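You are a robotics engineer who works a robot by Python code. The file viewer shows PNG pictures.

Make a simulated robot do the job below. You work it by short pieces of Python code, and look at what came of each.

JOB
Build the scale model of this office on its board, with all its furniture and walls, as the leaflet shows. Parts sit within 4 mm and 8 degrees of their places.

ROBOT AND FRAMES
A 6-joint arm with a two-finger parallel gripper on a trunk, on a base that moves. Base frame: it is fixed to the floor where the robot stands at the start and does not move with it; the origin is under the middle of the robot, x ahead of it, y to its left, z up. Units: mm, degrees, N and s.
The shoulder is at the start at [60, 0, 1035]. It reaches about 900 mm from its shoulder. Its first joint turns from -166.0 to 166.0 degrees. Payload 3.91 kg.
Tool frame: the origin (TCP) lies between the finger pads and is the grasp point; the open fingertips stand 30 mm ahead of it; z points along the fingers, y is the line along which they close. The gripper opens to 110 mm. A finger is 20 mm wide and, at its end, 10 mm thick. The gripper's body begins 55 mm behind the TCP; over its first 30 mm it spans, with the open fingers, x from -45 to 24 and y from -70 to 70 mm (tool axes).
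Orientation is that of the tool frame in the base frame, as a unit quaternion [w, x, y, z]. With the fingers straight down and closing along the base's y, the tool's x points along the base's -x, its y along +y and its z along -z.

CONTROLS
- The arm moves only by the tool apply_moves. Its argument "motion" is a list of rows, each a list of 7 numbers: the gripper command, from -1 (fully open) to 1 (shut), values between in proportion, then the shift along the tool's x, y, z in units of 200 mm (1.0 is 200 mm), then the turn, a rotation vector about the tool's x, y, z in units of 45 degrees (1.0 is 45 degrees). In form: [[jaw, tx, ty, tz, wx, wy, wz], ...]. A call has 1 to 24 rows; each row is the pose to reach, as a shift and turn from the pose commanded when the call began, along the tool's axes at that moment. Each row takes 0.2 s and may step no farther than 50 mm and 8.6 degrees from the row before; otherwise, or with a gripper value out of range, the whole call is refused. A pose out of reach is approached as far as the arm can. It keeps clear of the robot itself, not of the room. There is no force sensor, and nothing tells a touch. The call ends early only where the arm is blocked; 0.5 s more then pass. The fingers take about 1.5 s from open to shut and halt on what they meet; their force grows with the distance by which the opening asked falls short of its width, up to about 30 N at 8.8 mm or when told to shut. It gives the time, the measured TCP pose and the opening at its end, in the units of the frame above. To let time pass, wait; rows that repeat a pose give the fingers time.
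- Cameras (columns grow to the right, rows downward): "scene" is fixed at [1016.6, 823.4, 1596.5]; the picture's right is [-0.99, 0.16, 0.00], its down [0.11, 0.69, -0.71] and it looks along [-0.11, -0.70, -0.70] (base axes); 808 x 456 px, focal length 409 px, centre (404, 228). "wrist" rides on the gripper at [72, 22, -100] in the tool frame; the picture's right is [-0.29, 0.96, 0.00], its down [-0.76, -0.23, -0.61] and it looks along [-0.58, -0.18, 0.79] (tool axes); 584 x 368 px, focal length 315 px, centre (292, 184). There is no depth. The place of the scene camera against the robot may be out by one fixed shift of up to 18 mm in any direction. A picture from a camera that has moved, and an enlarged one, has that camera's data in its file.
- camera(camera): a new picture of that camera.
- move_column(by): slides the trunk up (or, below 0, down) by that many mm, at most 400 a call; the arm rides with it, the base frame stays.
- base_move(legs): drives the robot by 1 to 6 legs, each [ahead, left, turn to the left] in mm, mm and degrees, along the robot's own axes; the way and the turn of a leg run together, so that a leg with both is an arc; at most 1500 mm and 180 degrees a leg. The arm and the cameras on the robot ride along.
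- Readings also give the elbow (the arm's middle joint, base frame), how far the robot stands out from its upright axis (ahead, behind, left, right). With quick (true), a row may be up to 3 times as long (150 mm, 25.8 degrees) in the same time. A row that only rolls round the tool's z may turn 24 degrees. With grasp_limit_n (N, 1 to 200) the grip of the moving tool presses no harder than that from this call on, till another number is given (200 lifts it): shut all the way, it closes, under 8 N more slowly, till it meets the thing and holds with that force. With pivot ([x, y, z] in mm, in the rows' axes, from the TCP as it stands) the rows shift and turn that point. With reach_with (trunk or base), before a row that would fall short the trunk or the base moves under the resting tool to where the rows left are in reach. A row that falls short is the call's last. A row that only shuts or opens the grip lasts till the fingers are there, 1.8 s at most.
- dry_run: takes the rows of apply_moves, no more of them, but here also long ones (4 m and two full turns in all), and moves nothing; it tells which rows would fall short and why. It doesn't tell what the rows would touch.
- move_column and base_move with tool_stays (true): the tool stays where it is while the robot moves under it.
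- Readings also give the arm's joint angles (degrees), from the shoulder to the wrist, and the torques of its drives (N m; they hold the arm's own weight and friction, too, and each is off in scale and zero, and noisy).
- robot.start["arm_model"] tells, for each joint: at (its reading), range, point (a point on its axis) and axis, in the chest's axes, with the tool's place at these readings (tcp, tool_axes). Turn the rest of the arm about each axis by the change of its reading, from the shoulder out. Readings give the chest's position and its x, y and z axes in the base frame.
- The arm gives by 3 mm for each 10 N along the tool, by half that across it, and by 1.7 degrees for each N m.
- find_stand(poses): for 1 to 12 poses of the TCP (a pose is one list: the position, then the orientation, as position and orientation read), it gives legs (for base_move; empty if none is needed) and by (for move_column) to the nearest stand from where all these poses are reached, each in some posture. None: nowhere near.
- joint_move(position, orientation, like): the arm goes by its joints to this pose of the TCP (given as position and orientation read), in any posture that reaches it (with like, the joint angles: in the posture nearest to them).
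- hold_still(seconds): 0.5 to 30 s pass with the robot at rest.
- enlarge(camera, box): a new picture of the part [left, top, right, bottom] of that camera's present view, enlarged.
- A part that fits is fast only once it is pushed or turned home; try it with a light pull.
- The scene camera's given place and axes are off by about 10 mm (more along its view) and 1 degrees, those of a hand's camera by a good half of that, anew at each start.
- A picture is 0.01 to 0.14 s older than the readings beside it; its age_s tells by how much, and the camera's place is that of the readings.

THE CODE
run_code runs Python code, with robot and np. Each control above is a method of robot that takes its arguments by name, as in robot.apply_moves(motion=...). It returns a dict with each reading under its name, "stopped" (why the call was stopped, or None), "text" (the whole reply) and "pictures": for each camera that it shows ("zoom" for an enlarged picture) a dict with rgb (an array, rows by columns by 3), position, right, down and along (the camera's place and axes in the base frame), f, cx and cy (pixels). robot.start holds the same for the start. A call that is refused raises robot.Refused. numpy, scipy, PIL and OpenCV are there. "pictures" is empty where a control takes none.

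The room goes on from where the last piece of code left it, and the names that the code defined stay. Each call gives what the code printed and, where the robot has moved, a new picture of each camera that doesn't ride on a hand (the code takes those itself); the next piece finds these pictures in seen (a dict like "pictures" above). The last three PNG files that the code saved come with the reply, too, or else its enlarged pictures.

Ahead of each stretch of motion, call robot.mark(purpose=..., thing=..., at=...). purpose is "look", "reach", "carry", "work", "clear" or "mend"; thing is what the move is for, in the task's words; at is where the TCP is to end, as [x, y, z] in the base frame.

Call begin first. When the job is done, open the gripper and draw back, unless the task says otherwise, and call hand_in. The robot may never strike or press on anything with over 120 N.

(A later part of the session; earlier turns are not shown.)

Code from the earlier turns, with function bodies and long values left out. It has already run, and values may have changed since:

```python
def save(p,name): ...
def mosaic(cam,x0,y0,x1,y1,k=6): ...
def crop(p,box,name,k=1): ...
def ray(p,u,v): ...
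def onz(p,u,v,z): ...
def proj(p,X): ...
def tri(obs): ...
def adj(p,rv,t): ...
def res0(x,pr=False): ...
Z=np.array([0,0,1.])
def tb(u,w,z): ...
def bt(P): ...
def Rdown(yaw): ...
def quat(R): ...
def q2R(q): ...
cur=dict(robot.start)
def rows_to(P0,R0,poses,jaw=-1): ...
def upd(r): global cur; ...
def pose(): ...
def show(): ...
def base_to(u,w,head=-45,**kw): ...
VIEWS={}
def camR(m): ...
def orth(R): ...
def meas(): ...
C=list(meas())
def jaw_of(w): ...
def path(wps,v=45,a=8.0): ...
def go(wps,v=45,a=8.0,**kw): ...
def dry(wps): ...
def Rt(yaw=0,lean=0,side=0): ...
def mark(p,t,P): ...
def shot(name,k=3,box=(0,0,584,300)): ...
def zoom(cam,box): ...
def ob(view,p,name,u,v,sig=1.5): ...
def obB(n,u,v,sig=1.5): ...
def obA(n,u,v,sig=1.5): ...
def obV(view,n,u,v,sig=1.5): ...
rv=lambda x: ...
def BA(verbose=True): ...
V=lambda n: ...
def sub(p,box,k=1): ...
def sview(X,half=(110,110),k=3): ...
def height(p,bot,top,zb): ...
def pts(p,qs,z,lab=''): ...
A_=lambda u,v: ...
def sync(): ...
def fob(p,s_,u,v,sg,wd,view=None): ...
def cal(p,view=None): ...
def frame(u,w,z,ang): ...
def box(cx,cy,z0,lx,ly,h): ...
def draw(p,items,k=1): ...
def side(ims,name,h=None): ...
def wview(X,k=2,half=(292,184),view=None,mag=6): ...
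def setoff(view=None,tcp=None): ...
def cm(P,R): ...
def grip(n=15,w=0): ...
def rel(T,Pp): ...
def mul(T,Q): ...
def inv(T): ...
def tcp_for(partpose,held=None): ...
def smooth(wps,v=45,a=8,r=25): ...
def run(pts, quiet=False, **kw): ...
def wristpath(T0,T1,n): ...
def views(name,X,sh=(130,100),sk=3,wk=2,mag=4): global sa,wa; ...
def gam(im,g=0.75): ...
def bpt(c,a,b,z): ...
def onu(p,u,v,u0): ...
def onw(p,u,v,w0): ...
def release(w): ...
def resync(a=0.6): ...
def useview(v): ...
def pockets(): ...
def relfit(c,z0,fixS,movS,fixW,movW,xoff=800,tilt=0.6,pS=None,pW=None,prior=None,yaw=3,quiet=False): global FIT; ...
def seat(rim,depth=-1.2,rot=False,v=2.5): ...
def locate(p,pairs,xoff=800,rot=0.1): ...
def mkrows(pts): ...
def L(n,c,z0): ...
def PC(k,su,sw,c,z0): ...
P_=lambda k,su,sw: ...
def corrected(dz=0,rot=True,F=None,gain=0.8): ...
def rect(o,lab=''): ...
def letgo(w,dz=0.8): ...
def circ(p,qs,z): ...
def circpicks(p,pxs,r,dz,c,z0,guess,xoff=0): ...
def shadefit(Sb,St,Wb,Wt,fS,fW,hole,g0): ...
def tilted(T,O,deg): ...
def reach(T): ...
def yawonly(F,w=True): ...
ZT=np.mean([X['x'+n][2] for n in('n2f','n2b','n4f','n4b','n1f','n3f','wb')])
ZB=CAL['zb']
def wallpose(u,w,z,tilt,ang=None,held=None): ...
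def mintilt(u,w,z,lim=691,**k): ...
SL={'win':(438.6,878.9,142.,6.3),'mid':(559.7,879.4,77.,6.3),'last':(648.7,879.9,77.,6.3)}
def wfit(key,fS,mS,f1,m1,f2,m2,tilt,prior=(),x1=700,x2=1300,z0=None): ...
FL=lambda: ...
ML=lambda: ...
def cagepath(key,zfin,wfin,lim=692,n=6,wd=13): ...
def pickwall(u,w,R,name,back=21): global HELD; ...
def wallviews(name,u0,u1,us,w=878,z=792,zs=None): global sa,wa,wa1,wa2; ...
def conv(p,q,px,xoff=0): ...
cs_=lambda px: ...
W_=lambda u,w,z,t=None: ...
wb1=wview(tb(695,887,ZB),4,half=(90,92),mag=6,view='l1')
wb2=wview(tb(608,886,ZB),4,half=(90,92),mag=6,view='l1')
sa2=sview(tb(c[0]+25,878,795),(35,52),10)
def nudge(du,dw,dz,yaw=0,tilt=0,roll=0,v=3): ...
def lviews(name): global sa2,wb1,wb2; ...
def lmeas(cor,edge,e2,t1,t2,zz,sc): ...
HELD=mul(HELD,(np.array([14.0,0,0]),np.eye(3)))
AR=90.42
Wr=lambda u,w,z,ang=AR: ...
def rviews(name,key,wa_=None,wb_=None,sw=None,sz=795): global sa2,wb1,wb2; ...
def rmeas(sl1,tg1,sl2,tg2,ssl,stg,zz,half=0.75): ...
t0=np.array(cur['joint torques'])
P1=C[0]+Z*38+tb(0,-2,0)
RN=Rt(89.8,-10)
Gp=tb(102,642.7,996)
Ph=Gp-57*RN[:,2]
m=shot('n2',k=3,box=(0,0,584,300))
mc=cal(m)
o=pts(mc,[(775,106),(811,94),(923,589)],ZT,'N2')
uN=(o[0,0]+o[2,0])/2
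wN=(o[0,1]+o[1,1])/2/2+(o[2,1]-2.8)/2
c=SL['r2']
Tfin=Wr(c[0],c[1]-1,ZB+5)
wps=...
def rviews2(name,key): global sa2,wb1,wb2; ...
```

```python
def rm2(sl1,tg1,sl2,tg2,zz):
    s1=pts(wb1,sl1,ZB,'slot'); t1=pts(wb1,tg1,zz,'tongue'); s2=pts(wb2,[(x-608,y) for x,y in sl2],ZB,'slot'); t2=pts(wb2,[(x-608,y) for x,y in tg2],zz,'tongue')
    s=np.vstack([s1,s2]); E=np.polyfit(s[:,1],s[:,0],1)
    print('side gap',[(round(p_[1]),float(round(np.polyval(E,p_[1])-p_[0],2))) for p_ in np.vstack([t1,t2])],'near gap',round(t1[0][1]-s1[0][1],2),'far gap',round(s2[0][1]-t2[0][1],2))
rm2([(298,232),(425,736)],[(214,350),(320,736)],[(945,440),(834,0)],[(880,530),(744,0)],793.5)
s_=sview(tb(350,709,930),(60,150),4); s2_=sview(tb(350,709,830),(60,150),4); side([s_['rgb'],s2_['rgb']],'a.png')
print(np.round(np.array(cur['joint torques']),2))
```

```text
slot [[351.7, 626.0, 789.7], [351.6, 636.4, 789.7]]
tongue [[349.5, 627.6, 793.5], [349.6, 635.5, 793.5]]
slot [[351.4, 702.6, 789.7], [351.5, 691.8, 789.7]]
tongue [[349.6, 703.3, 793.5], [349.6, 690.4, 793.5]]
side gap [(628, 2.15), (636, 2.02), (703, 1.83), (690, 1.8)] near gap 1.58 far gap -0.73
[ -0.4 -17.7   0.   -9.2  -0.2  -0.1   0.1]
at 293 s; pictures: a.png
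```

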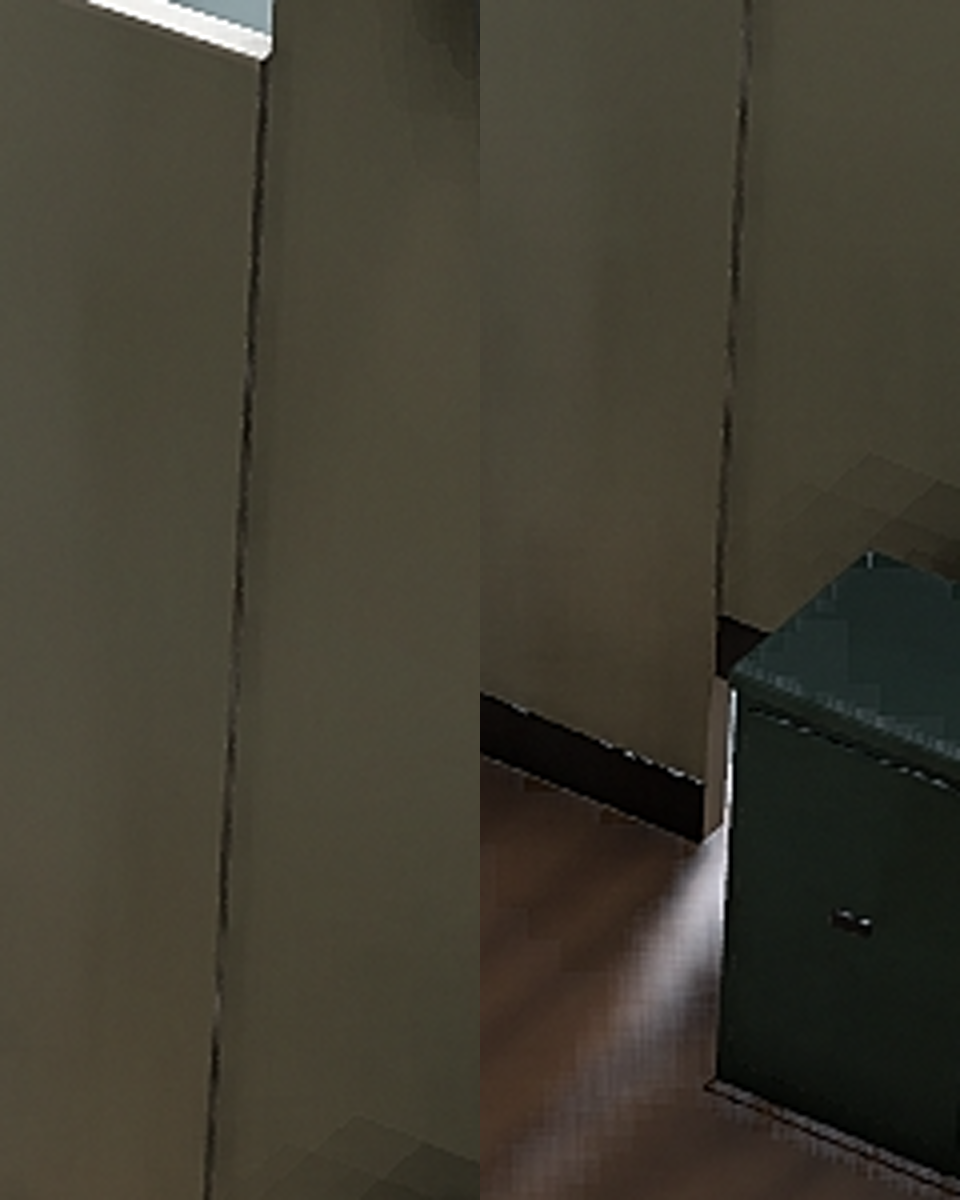

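```python
print(bt(onu(s2_,720-480,617,349.8)),bt(onu(s2_,703-480,783,351.5)))
go([nudge(1.5,-1.1,-1.0,yaw=0.25)]); rviews2('r22','r2')
```

```text
[349.8 709.5 827.2] [351.5 709.8 801. ]
t 293.4 TCP uwz [ 348.5  665.8 1043.4] width 5.0 base uw [539.4  96.3] -44.6 chest [ 538.7   97.9 1147. ] q [19.7, 52.8, 0.0, 57.4, -3.2, 79.1, -18.0] stopped None
  meas-cmd uwz [-0.2 -0.3  0.5] ang [0.02, -0.01, 0.03]
pred [349.  662.4 793.7] [608, 608, 700]
at 293 s; pictures: scene, a.png
```

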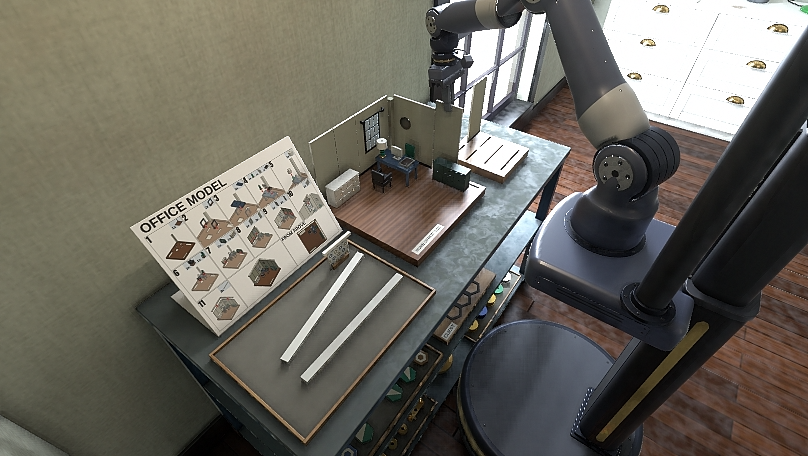

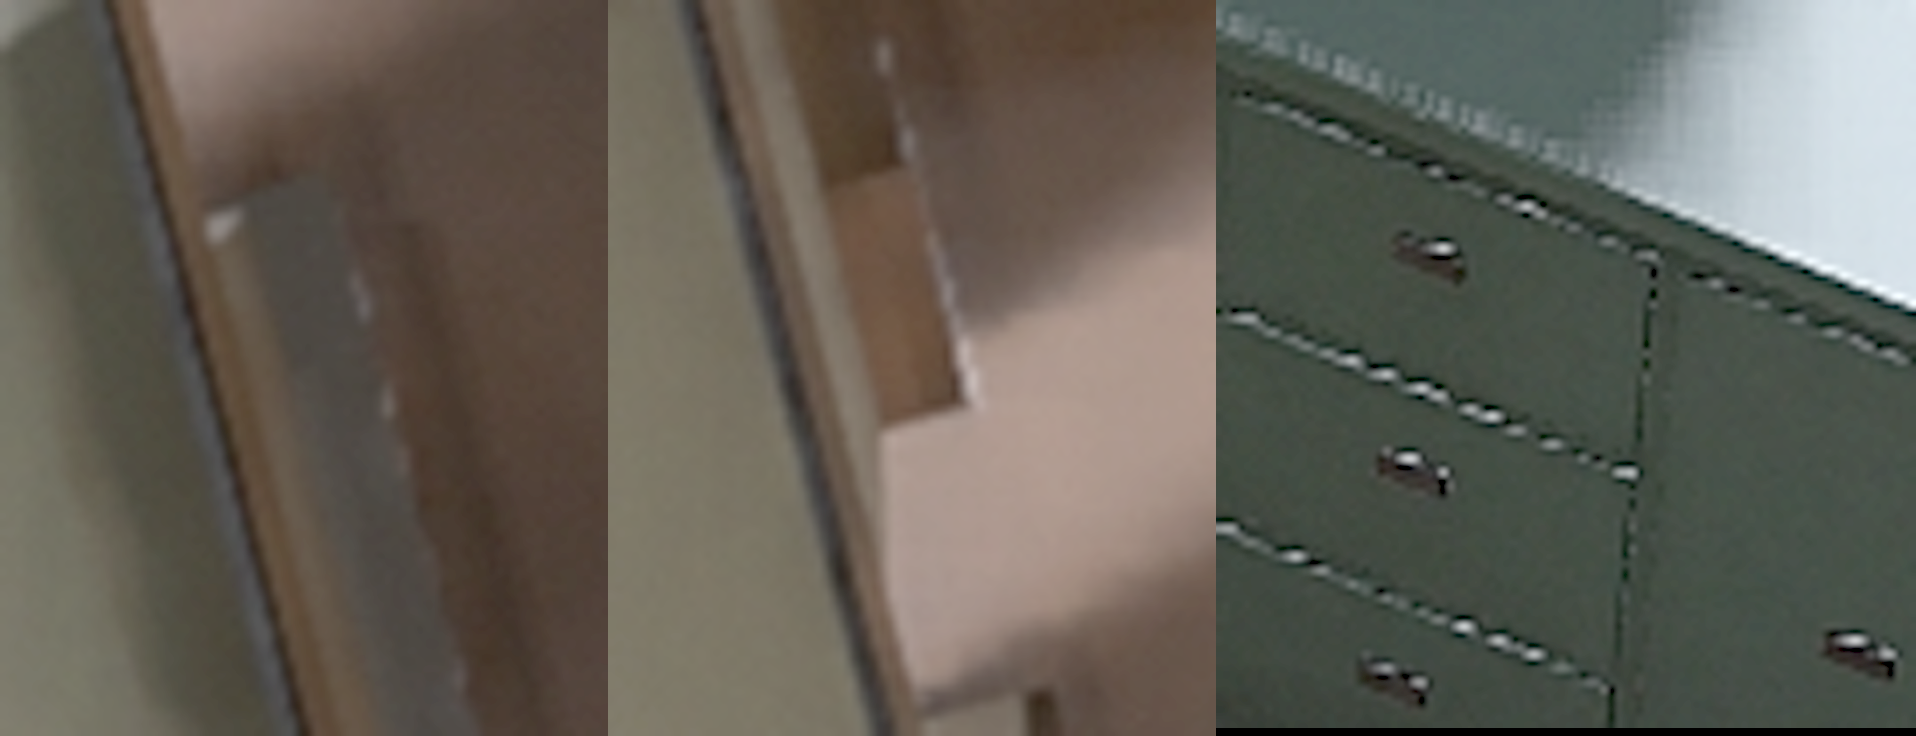

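```python
rm2([(325,178),(478,736)],[(243,208),(375,736)],[(968,404),(866,0)],[(880,400),(775,0)],792.0)
s2_=sview(tb(350,709,815),(50,70),8); save(s2_,'a.png')
print(np.round(np.array(cur['joint torques']),2))
```

```text
slot [[352.6, 625.1, 789.7], [352.7, 636.8, 789.7]]
tongue [[350.9, 625.1, 792.0], [350.6, 635.9, 792.0]]
slot [[352.1, 701.7, 789.7], [352.3, 691.8, 789.7]]
tongue [[350.3, 700.5, 792.0], [350.4, 690.7, 792.0]]
side gap [(625, 1.8), (636, 1.98), (700, 1.92), (691, 1.88)] near gap -0.03 far gap 1.25
[ -0.8 -17.7  -0.1  -8.9  -0.2   0.1   0.1]
at 293 s; pictures: a.png
```

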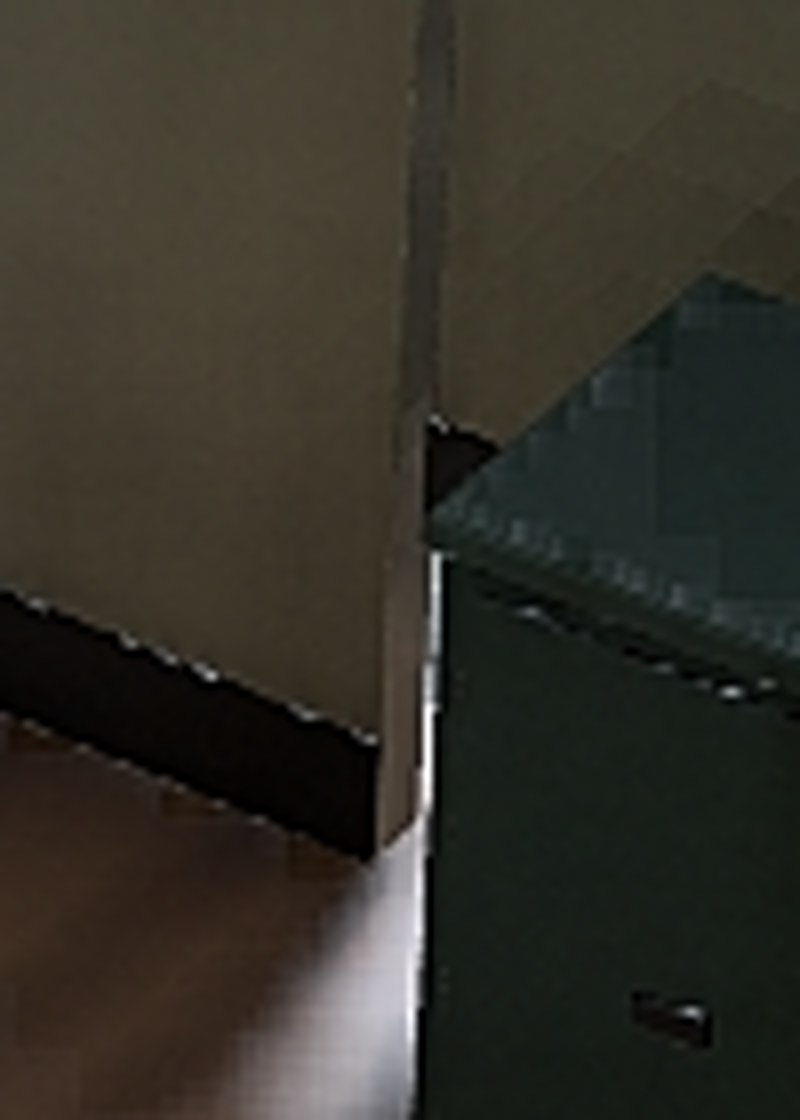

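```python
print(bt(onu(s2_,430,422,349.8)),bt(onu(s2_,378,745,351.5)))
go([nudge(1.55,0.55,-0.9)]); rviews2('r23','r2')
```

```text
[349.8 707.8 826.6] [351.5 709.6 800.5]
t 293.9 TCP uwz [ 349.2  669.4 1041.7] width 5.0 base uw [539.4  96.3] -44.6 chest [ 538.4   99.6 1146.1] q [19.5, 52.9, 0.0, 57.4, -3.2, 79.1, -17.8] stopped None
  meas-cmd uwz [-0.2  1.1  0.2] ang [0.1, -0.03, 0.03]
pred [350.4 664.  792.4] [608, 608, 700]
at 294 s; pictures: scene, a.png
```

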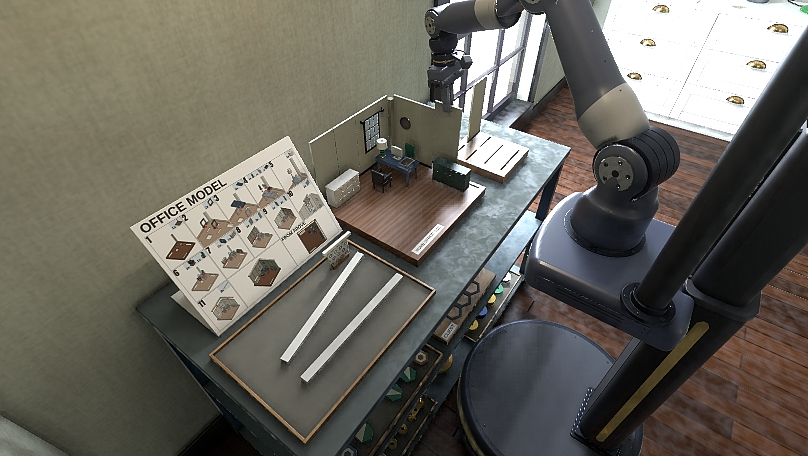

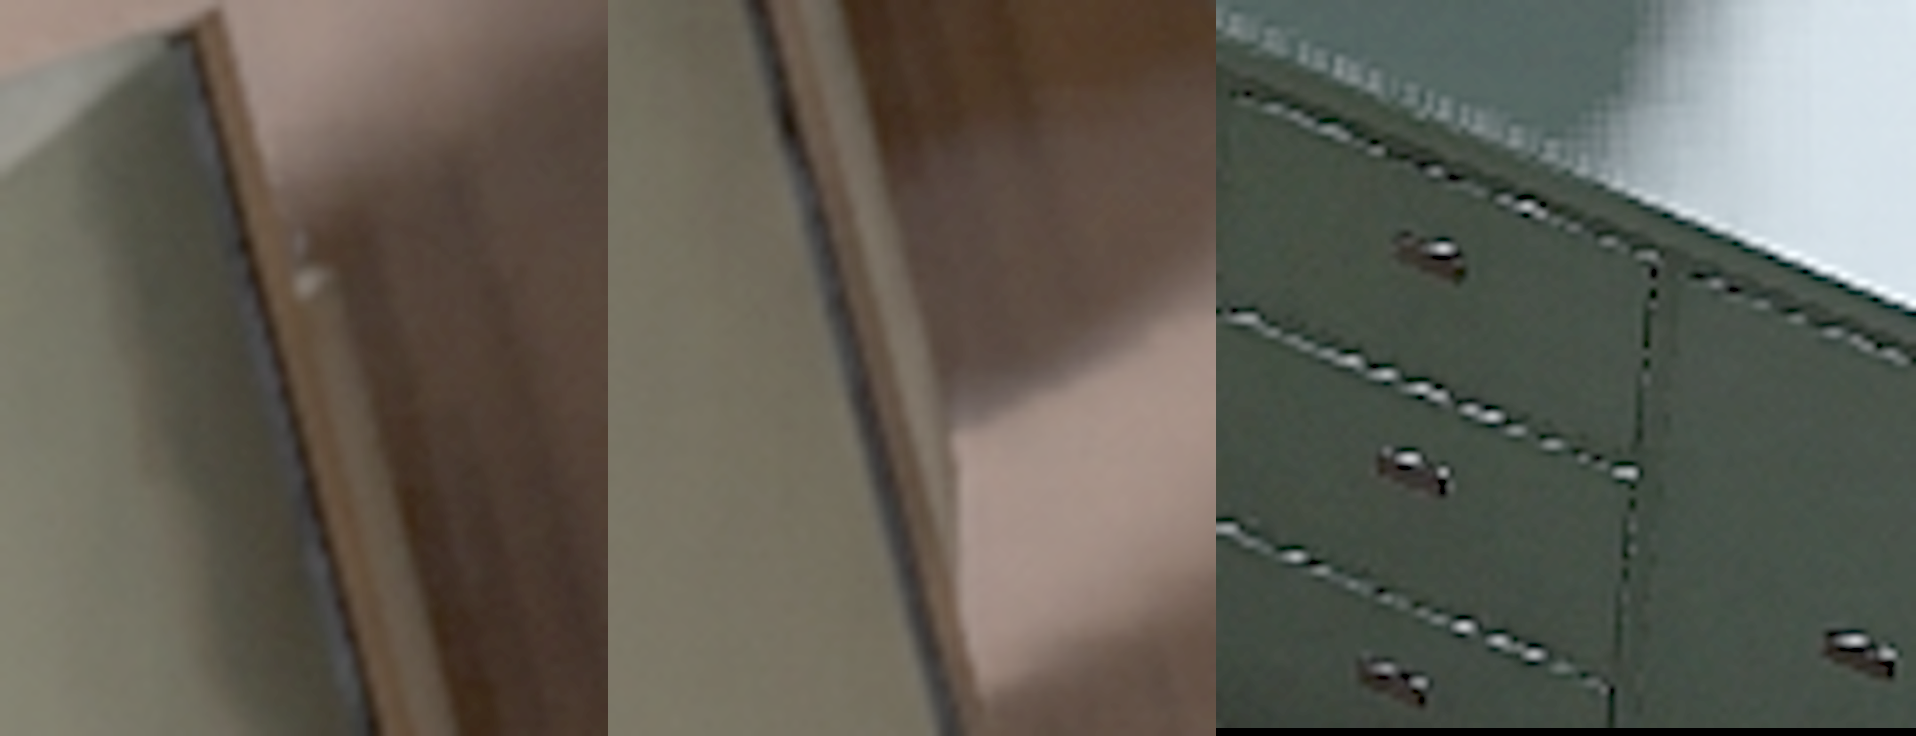

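```python
t0=np.array(cur['joint torques'])
go([nudge(-0.3,-0.3,-1.5),nudge(-0.8,-0.4,-2.0),nudge(-1.3,-0.45,-2.3),nudge(-0.9,-0.4,-4.5)]); rviews2('r24','r2'); print(np.round(np.array(cur['joint torques'])-t0,2))
s2_=sview(tb(350,709,815),(50,70),5); save(s2_,'b.png')
```

```text
t 295.0 TCP uwz [ 348.3  666.5 1037.5] width 5.0 base uw [539.4  96.3] -44.6 chest [ 538.3   99.5 1146.1] q [19.6, 53.1, 0.0, 57.8, -3.2, 78.4, -17.8] stopped None
  meas-cmd uwz [-0.3  0.3 -0.1] ang [0.1, 0.05, 0.02]
pred [349.8 662.8 787.7] [608, 608, 700]
[-0.3 -0.1  0.   0.1 -0.1  0.   0. ]
at 295 s; pictures: scene, a.png, b.png
```

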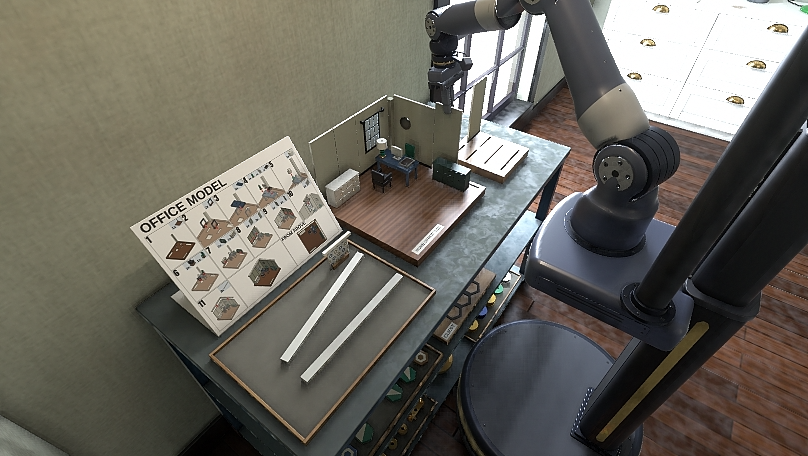

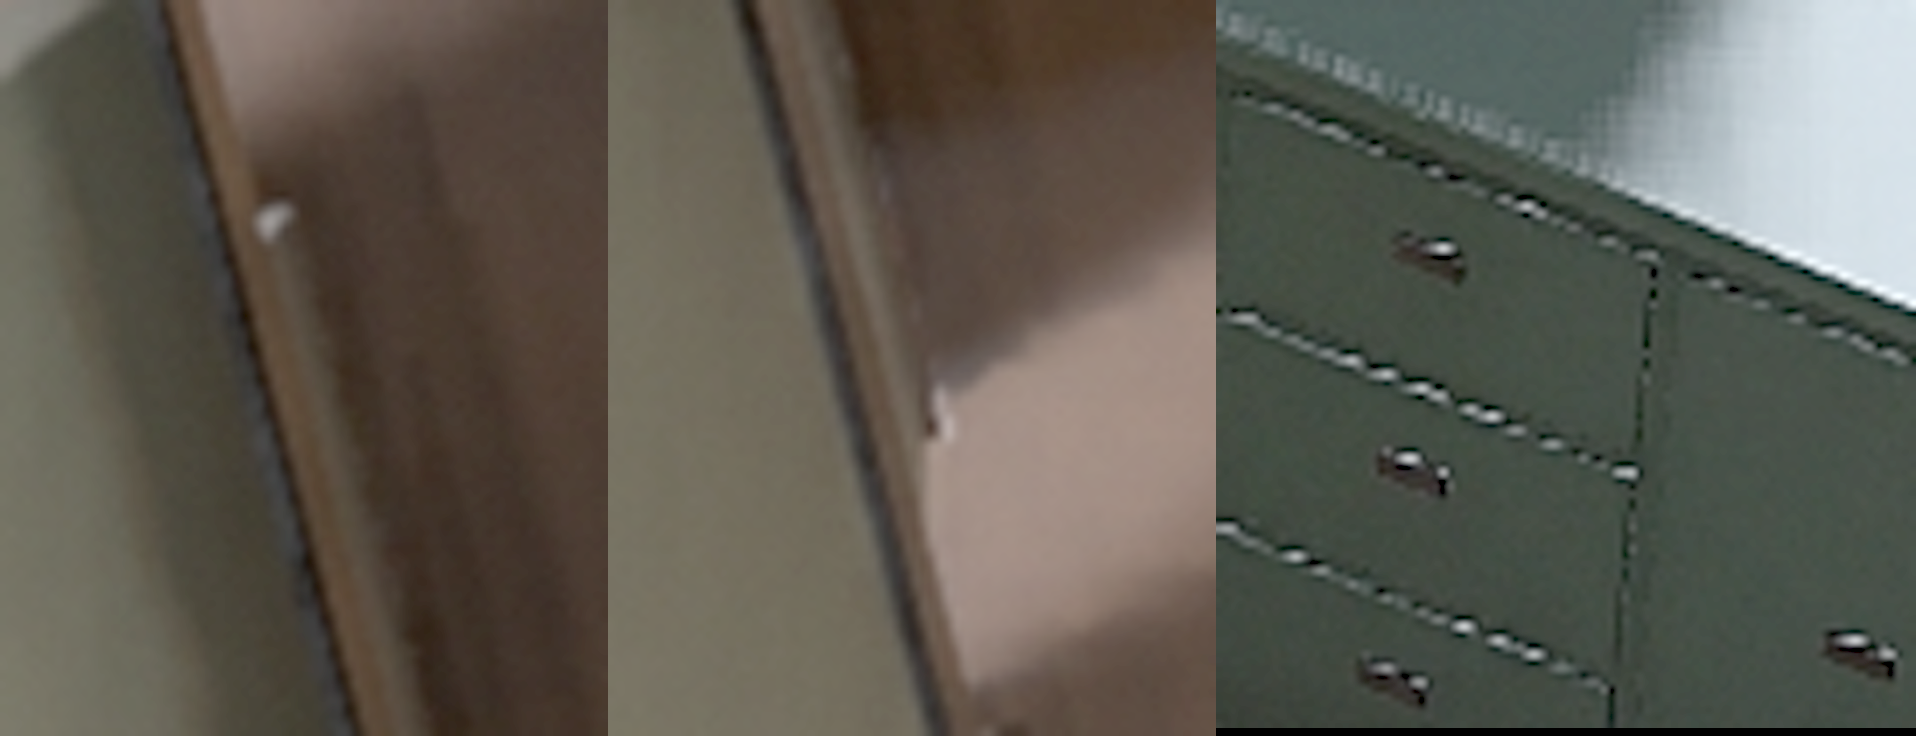

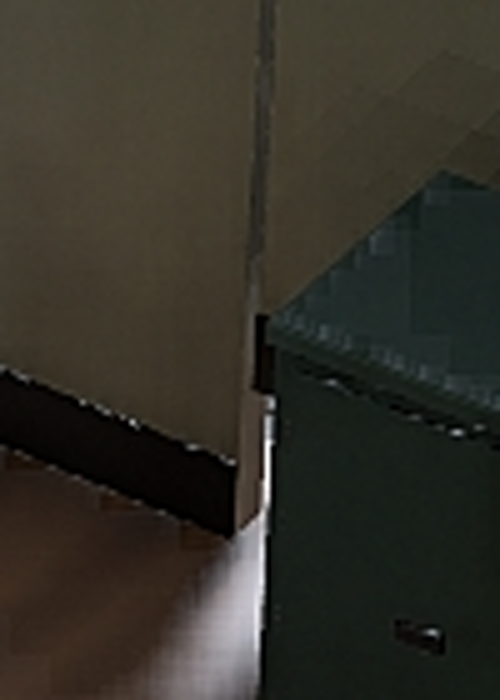

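```python
mark('work','right wall (first narrow one)',C[0]-Z*21.5)
go([nudge(0,0.2,-15,v=5),nudge(0,0.2,-21.5,v=3.3)]); print(np.round(np.array(cur['joint torques'])-t0,2), bt(mul(meas(),HELD)[0]))
s2_=sview(tb(350,709,815),(50,70),6); s_=sview(tb(350,700,1000),(70,70),6); side([s2_['rgb'],s_['rgb']],'a.png')
```

```text
t 296.5 TCP uwz [ 349.1  667.  1017.2] width 5.0 base uw [539.4  96.3] -44.6 chest [ 538.3   99.3 1146.2] q [19.6, 54.9, 0.0, 58.5, -3.2, 76.0, -17.8] stopped None
  meas-cmd uwz [0.1 0.4 1. ] ang [-0.03, 0.06, 0.11]
[-0.4  0.3 -0.1  1.6 -0.1 -0.2  0. ] [350.3 663.7 767.3]
at 296 s; pictures: scene, a.png
```

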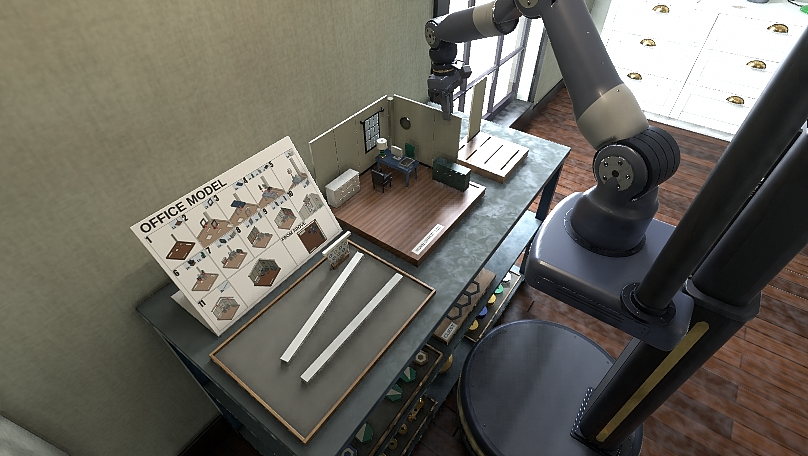

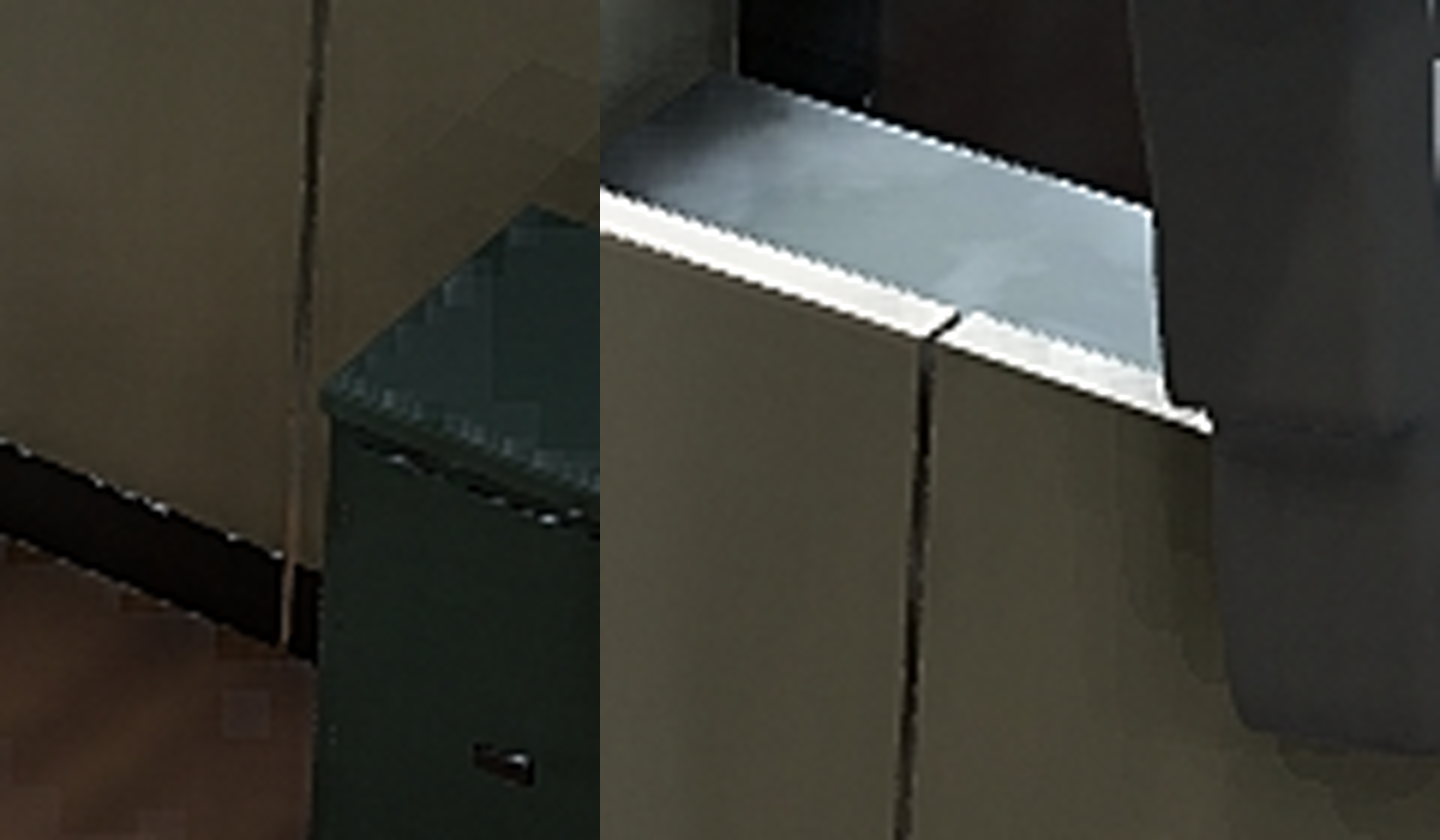

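```python
print(bt(mul(C,HELD)[0]))
P1=C[0]+Z*38+tb(0,2,0)
mark('clear','right wall (first narrow one)',P1)
release(26)
go([(P1,C[1],26,14)],quiet=True)
Gp=tb(101.6,691.2,996); Ph=Gp-57*RN[:,2]; print(reach((Ph,RN)))
mark('reach','right wall (last narrow one)',Ph)
go([(tb(235,682,1066),Rt(44,-10),26),(Ph,RN,26)],a=8.3)
m=shot('n4',k=3,box=(0,0,584,300)); save(m,'a.png')
```

```text
[349.9 663.2 766.3]
width 25.7
669.2916972886304
t 301.6 TCP uwz [ 110.9  690.2 1051.5] width 25.7 base uw [539.4  96.3] -44.6 chest [ 537.8   99.5 1146.1] q [36.5, 68.3, 0.0, 25.8, -8.4, 79.9, -125.1] stopped None
  meas-cmd uwz [-0.2 -1.  -0.9] ang [0.11, -0.2, 0.02]
at 302 s; pictures: scene, a.png
```

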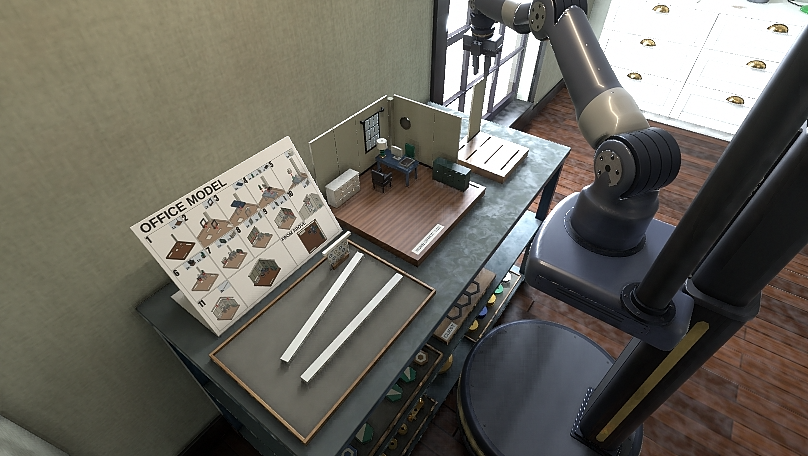

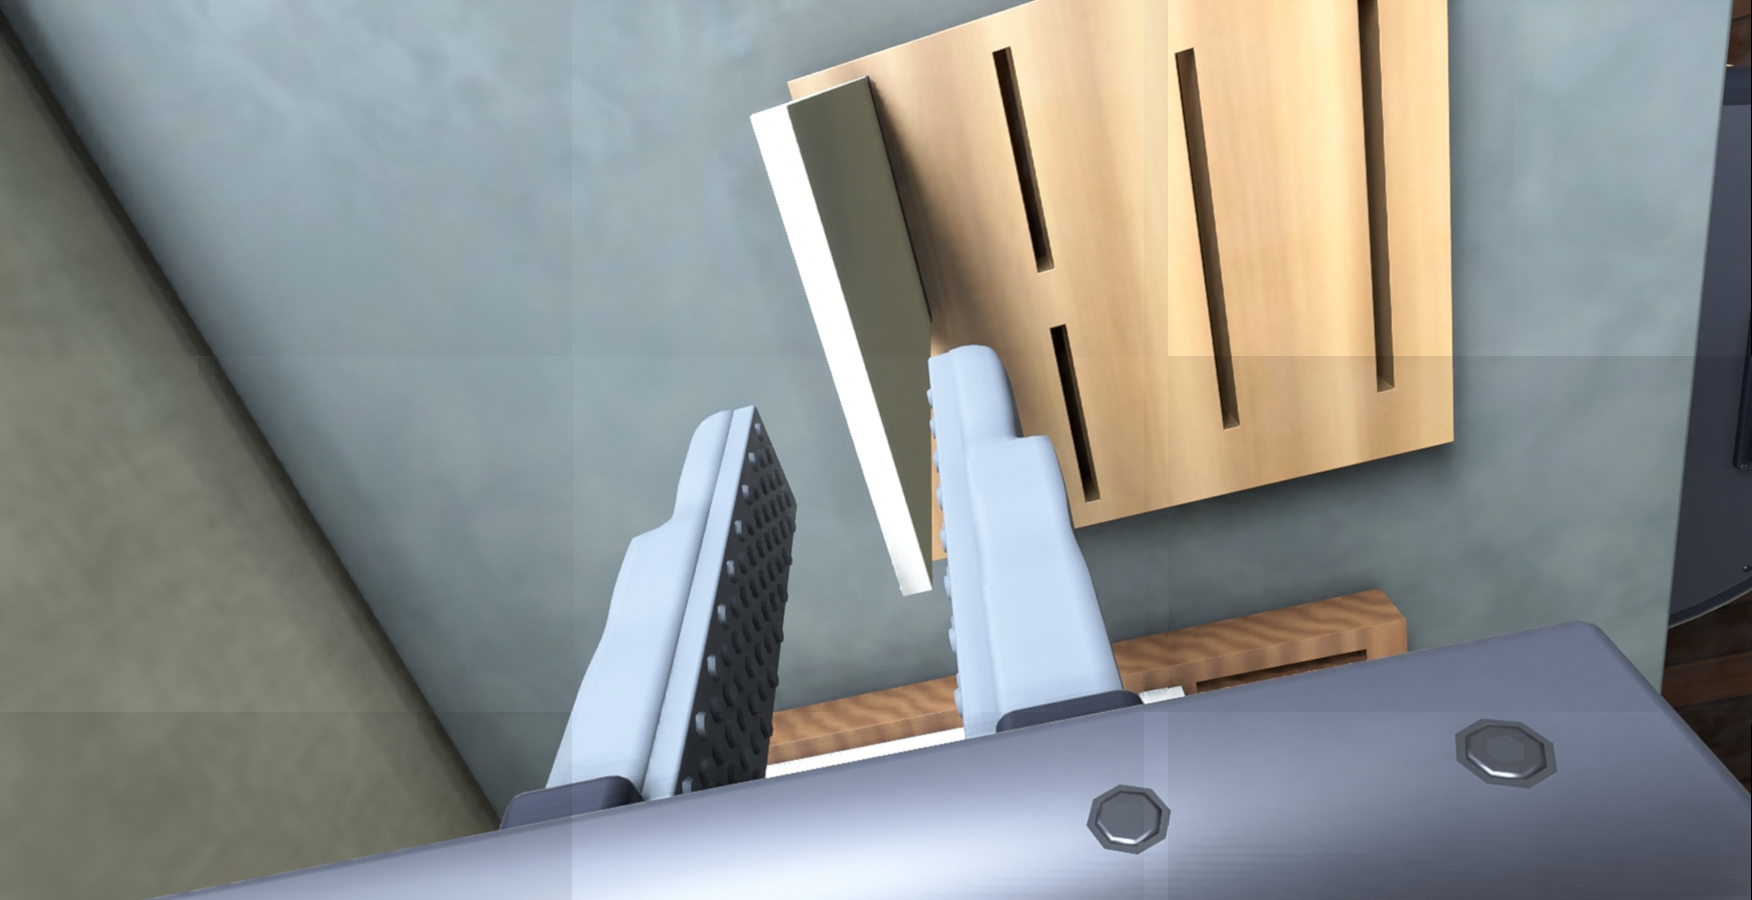

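```python
mc=cal(m)
o=pts(mc,[(750,116),(787,104),(903,597),(931,590)],ZT,'N4'); uN,wN=o.mean(0)[:2]; print(uN,wN)
assert abs(uN-101.6)<2 and abs(wN-692)<1.5
pickwall(uN,wN,RN,'right wall (last narrow one)')
print(bt(mul(meas(),HELD)[0]))
c=(350.3,574.4)
Tfin=Wr(c[0],c[1],ZB+4.5,90.6)
mark('carry','right wall (last narrow one)',Tfin[0])
wps=[(C[0]+Z*10,C[1],None,5),(C[0]+Z*36,C[1],None,13),Wr(190,635,812,42),Wr(290,575,810,90.6),Wr(342,567,806,90.6)+(None,28),Wr(c[0]-0.8,c[1]-2.5,ZB+8,90.6)+(None,10),Tfin+(None,4)]
go(wps,v=35,a=7.5)
rviews2('r31','r3')
```

```text
N4 [[58.1, 694.1, 1004.9], [58.1, 688.1, 1004.9], [145.4, 694.4, 1004.9], [145.3, 688.8, 1004.9]]
101.7164384839391 691.3482276939827
t 302.7 TCP uwz [ 103.9  693.5 1018.4] width 19.8 base uw [539.4  96.3] -44.6 chest [ 537.7   99.6 1146.1] q [36.9, 71.3, 0.0, 25.7, -8.5, 77.1, -125.0] stopped None
  meas-cmd uwz [-0.7  1.5  1.1] ang [0.15, -0.13, 0.06]
width 4.9 None
[101.2 691.2 767.3]
t 308.4 TCP uwz [ 349.7  577.4 1044.9] width 4.9 base uw [539.4  96.3] -44.6 chest [ 538.4   99.3 1146.1] q [22.9, 41.1, 0.0, 78.7, -3.8, 69.7, -20.7] stopped None
  meas-cmd uwz [-0.1  0.5 -0.2] ang [0.1, 0.18, 0.17]
pred [350.9 574.5 794. ] [608, 608, 700]
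at 308 s; pictures: scene, a.png
```

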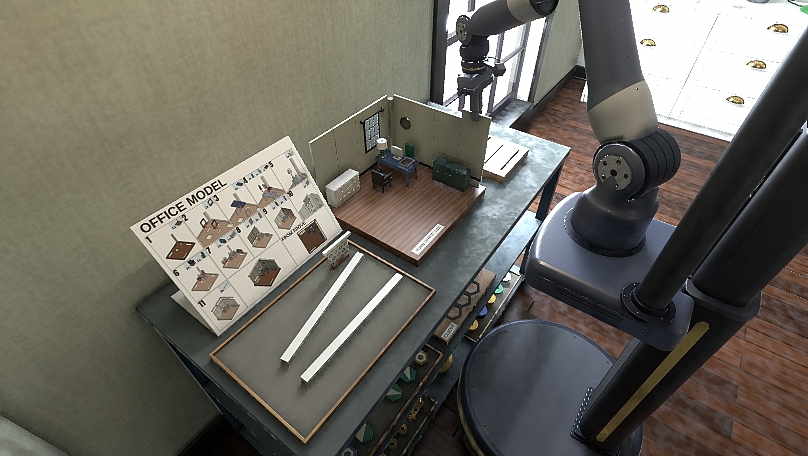

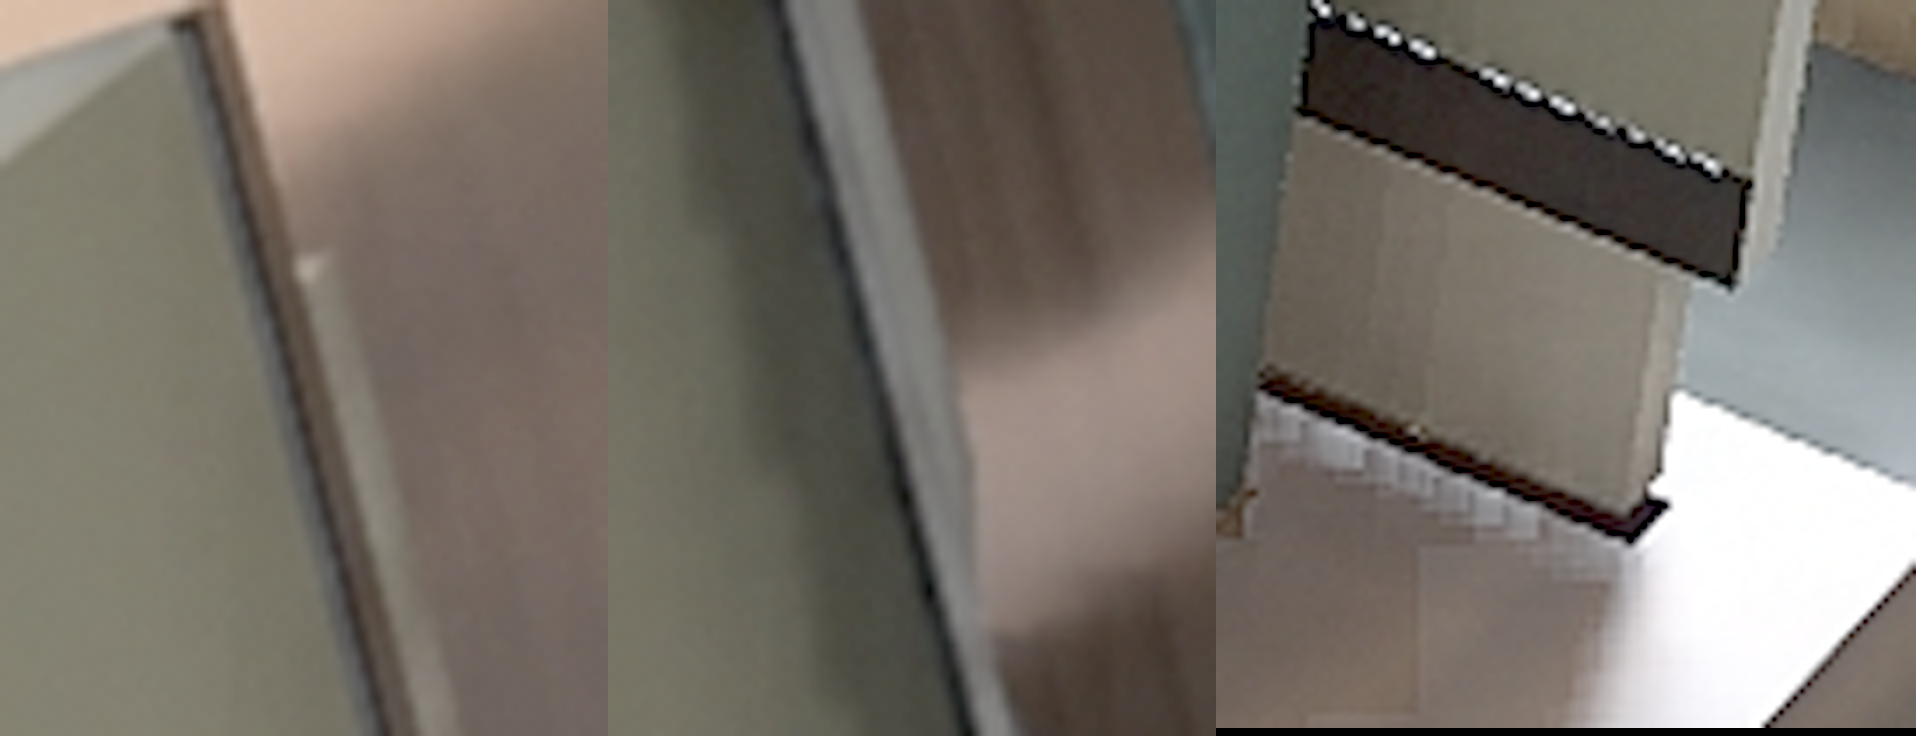

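```python
wc=wview(tb(345,528,ZB),2,mag=6,view='r31'); save(wc,'a.png')
pts(wb1,[(331,250),(462,736)],793,'tongue near'); pts(wb2,[(972-608,450),(858-608,0)],793,'tongue far')
A=bt(onz(sa2,1633-1216,545,ZB)); print(A,[bt(onu(sa2,1628-1216,516,A[0]+d_)) for d_ in (0,0.5,1,1.5)])
```

```text
tongue near [[353.2, 537.6, 793.0], [353.2, 547.7, 793.0]]
tongue far [[352.8, 613.3, 793.0], [353.0, 602.2, 793.0]]
[352.1 537.3 789.7] [array([352.1, 538.1, 792.1]), array([352.6, 537.9, 792.5]), array([353.1, 537.6, 792.9]), array([353.6, 537.4, 793.3])]
at 308 s; pictures: a.png
```

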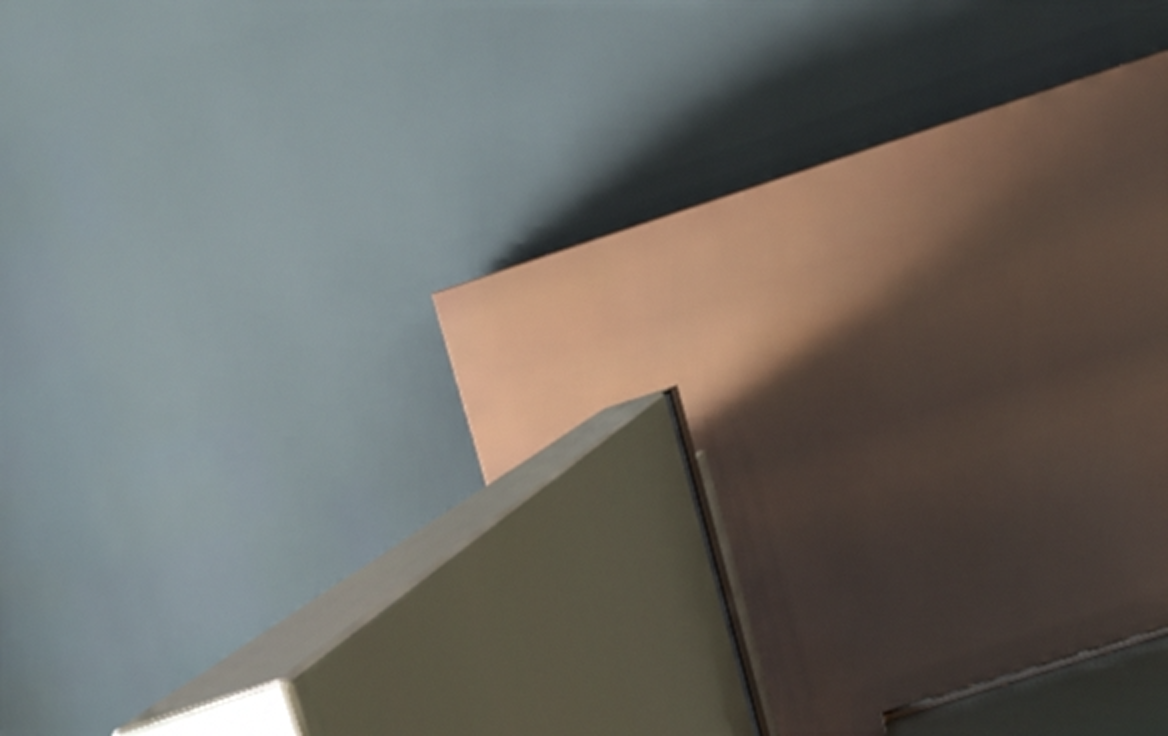

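```python
o=pts(wc,[(433,294),(1168,50),(486,484)],ZB,'corner, front edge, right edge'); t_=pts(wc,[(704,450),(773,736)],792.8,'tongue')
ang_=np.degrees(np.arctan2(o[1,1]-o[0,1],o[1,0]-o[0,0])); print(ang_, t_[0]-o[0])
```

```text
corner, front edge, right edge [[334.0, 519.4, 789.7], [398.8, 519.7, 789.7], [333.8, 534.9, 789.7]]
tongue [[353.2, 537.7, 792.8], [352.5, 561.8, 792.8]]
0.2463765761524493 [19.2 18.3  3.1]
at 308 s; pictures: none, as the robot has not moved
```

```python
t0=np.array(cur['joint torques'])
go([nudge(-0.6,0.1,-3.0,v=3.2),nudge(-1.2,0.15,-3.6),nudge(-1.9,0.15,-3.9),nudge(-1.5,0.15,-6.2)]); rviews2('r32','r3'); print(np.round(np.array(cur['joint torques'])-t0,2))
```

```text
t 309.6 TCP uwz [ 347.6  578.  1038.8] width 4.9 base uw [539.4  96.3] -44.6 chest [ 538.3   99.2 1146.1] q [23.1, 41.7, 0.0, 78.8, -3.9, 68.9, -20.8] stopped None
  meas-cmd uwz [-0.3  0.6  0.6] ang [0.08, 0.22, 0.16]
pred [349.4 574.8 788.5] [608, 608, 700]
[-0.1  0.2 -0.   0.6 -0.   0.   0. ]
at 310 s; pictures: scene, a.png
```

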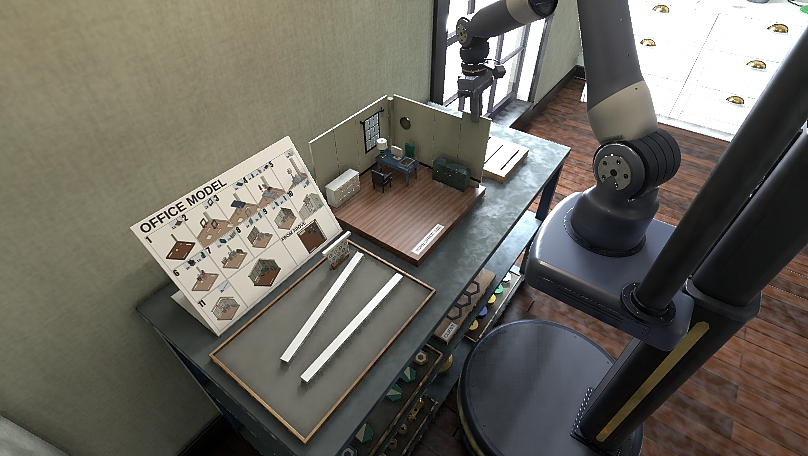

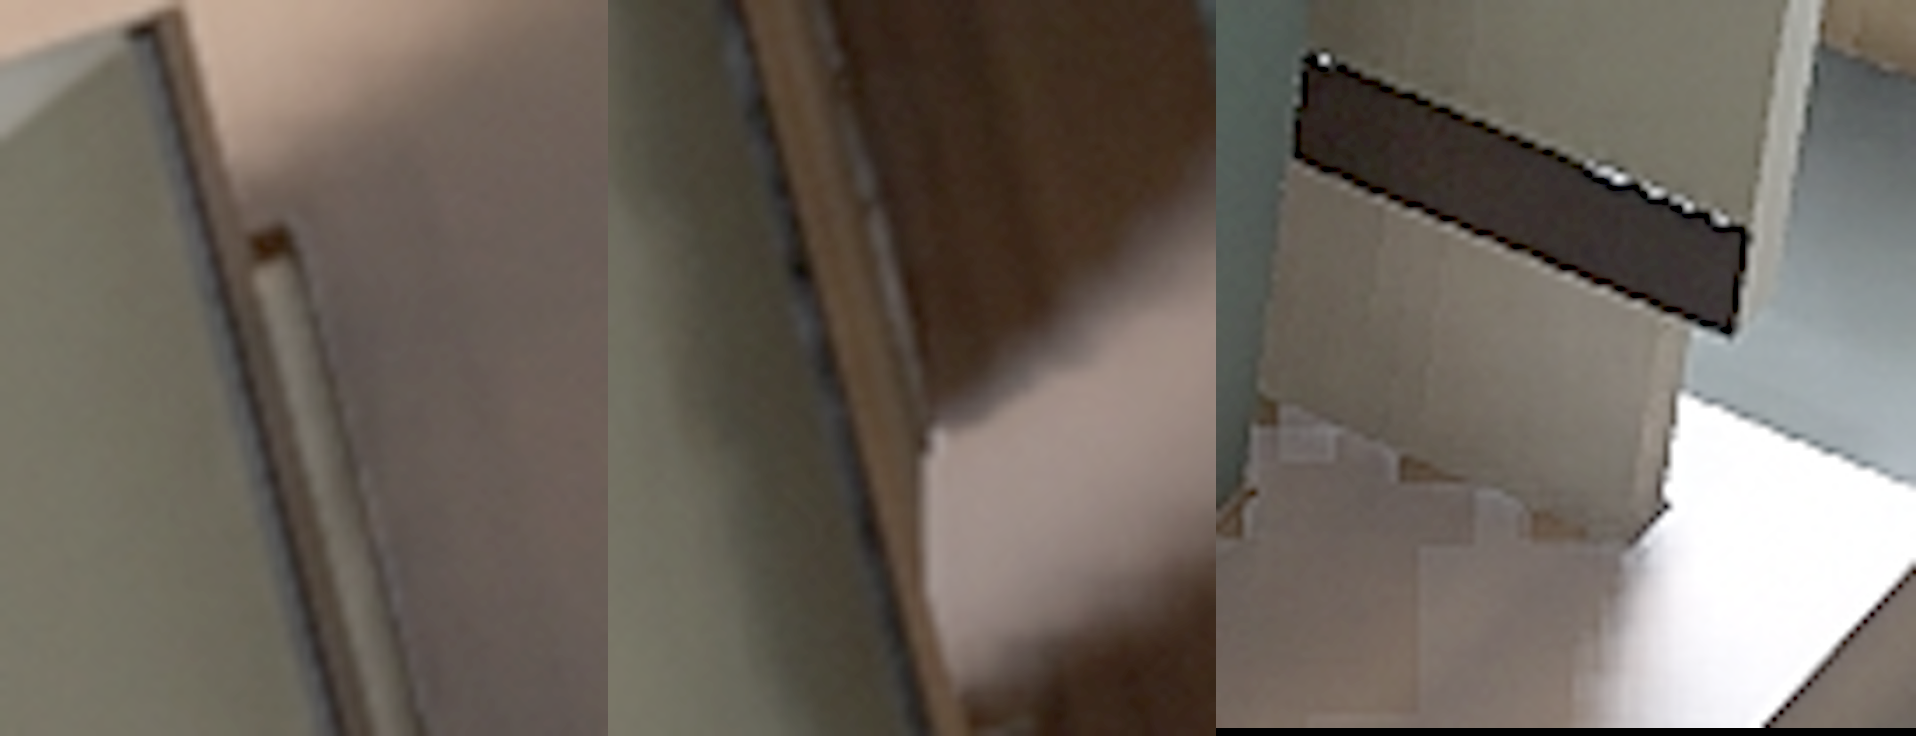

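```python
mark('work','right wall (last narrow one)',C[0]-Z*21.8)
go([nudge(0,0.0,-15,v=5),nudge(0,0.0,-21.8,v=3.5)]); print(np.round(np.array(cur['joint torques'])-t0,2), bt(mul(meas(),HELD)[0]))
s2_=sview(tb(350,545,805),(60,70),5); s_=sview(tb(350,620,1000),(70,70),5); side([s2_['rgb'],s_['rgb']],'a.png')
sB=sview(tb(812,702,805),(150,130),5); save(sB,'b.png')
sK=sview(tb(438,870,975),(150,110),5); save(sK,'c.png')
```

```text
t 311.7 TCP uwz [ 346.2  577.6 1016.4] width 4.9 base uw [539.4  96.3] -44.6 chest [ 538.3   99.2 1146.2] q [23.2, 43.8, 0.0, 79.5, -4.0, 66.1, -20.6] stopped None
  meas-cmd uwz [-1.3 -0.2  0.2] ang [0.08, 0.18, 0.2]
[ 0.3 -0.   0.1  0.6 -0.2 -0.4  0. ] [348.3 574.  766.3]
at 312 s; pictures: scene, a.png, b.png, c.png
```

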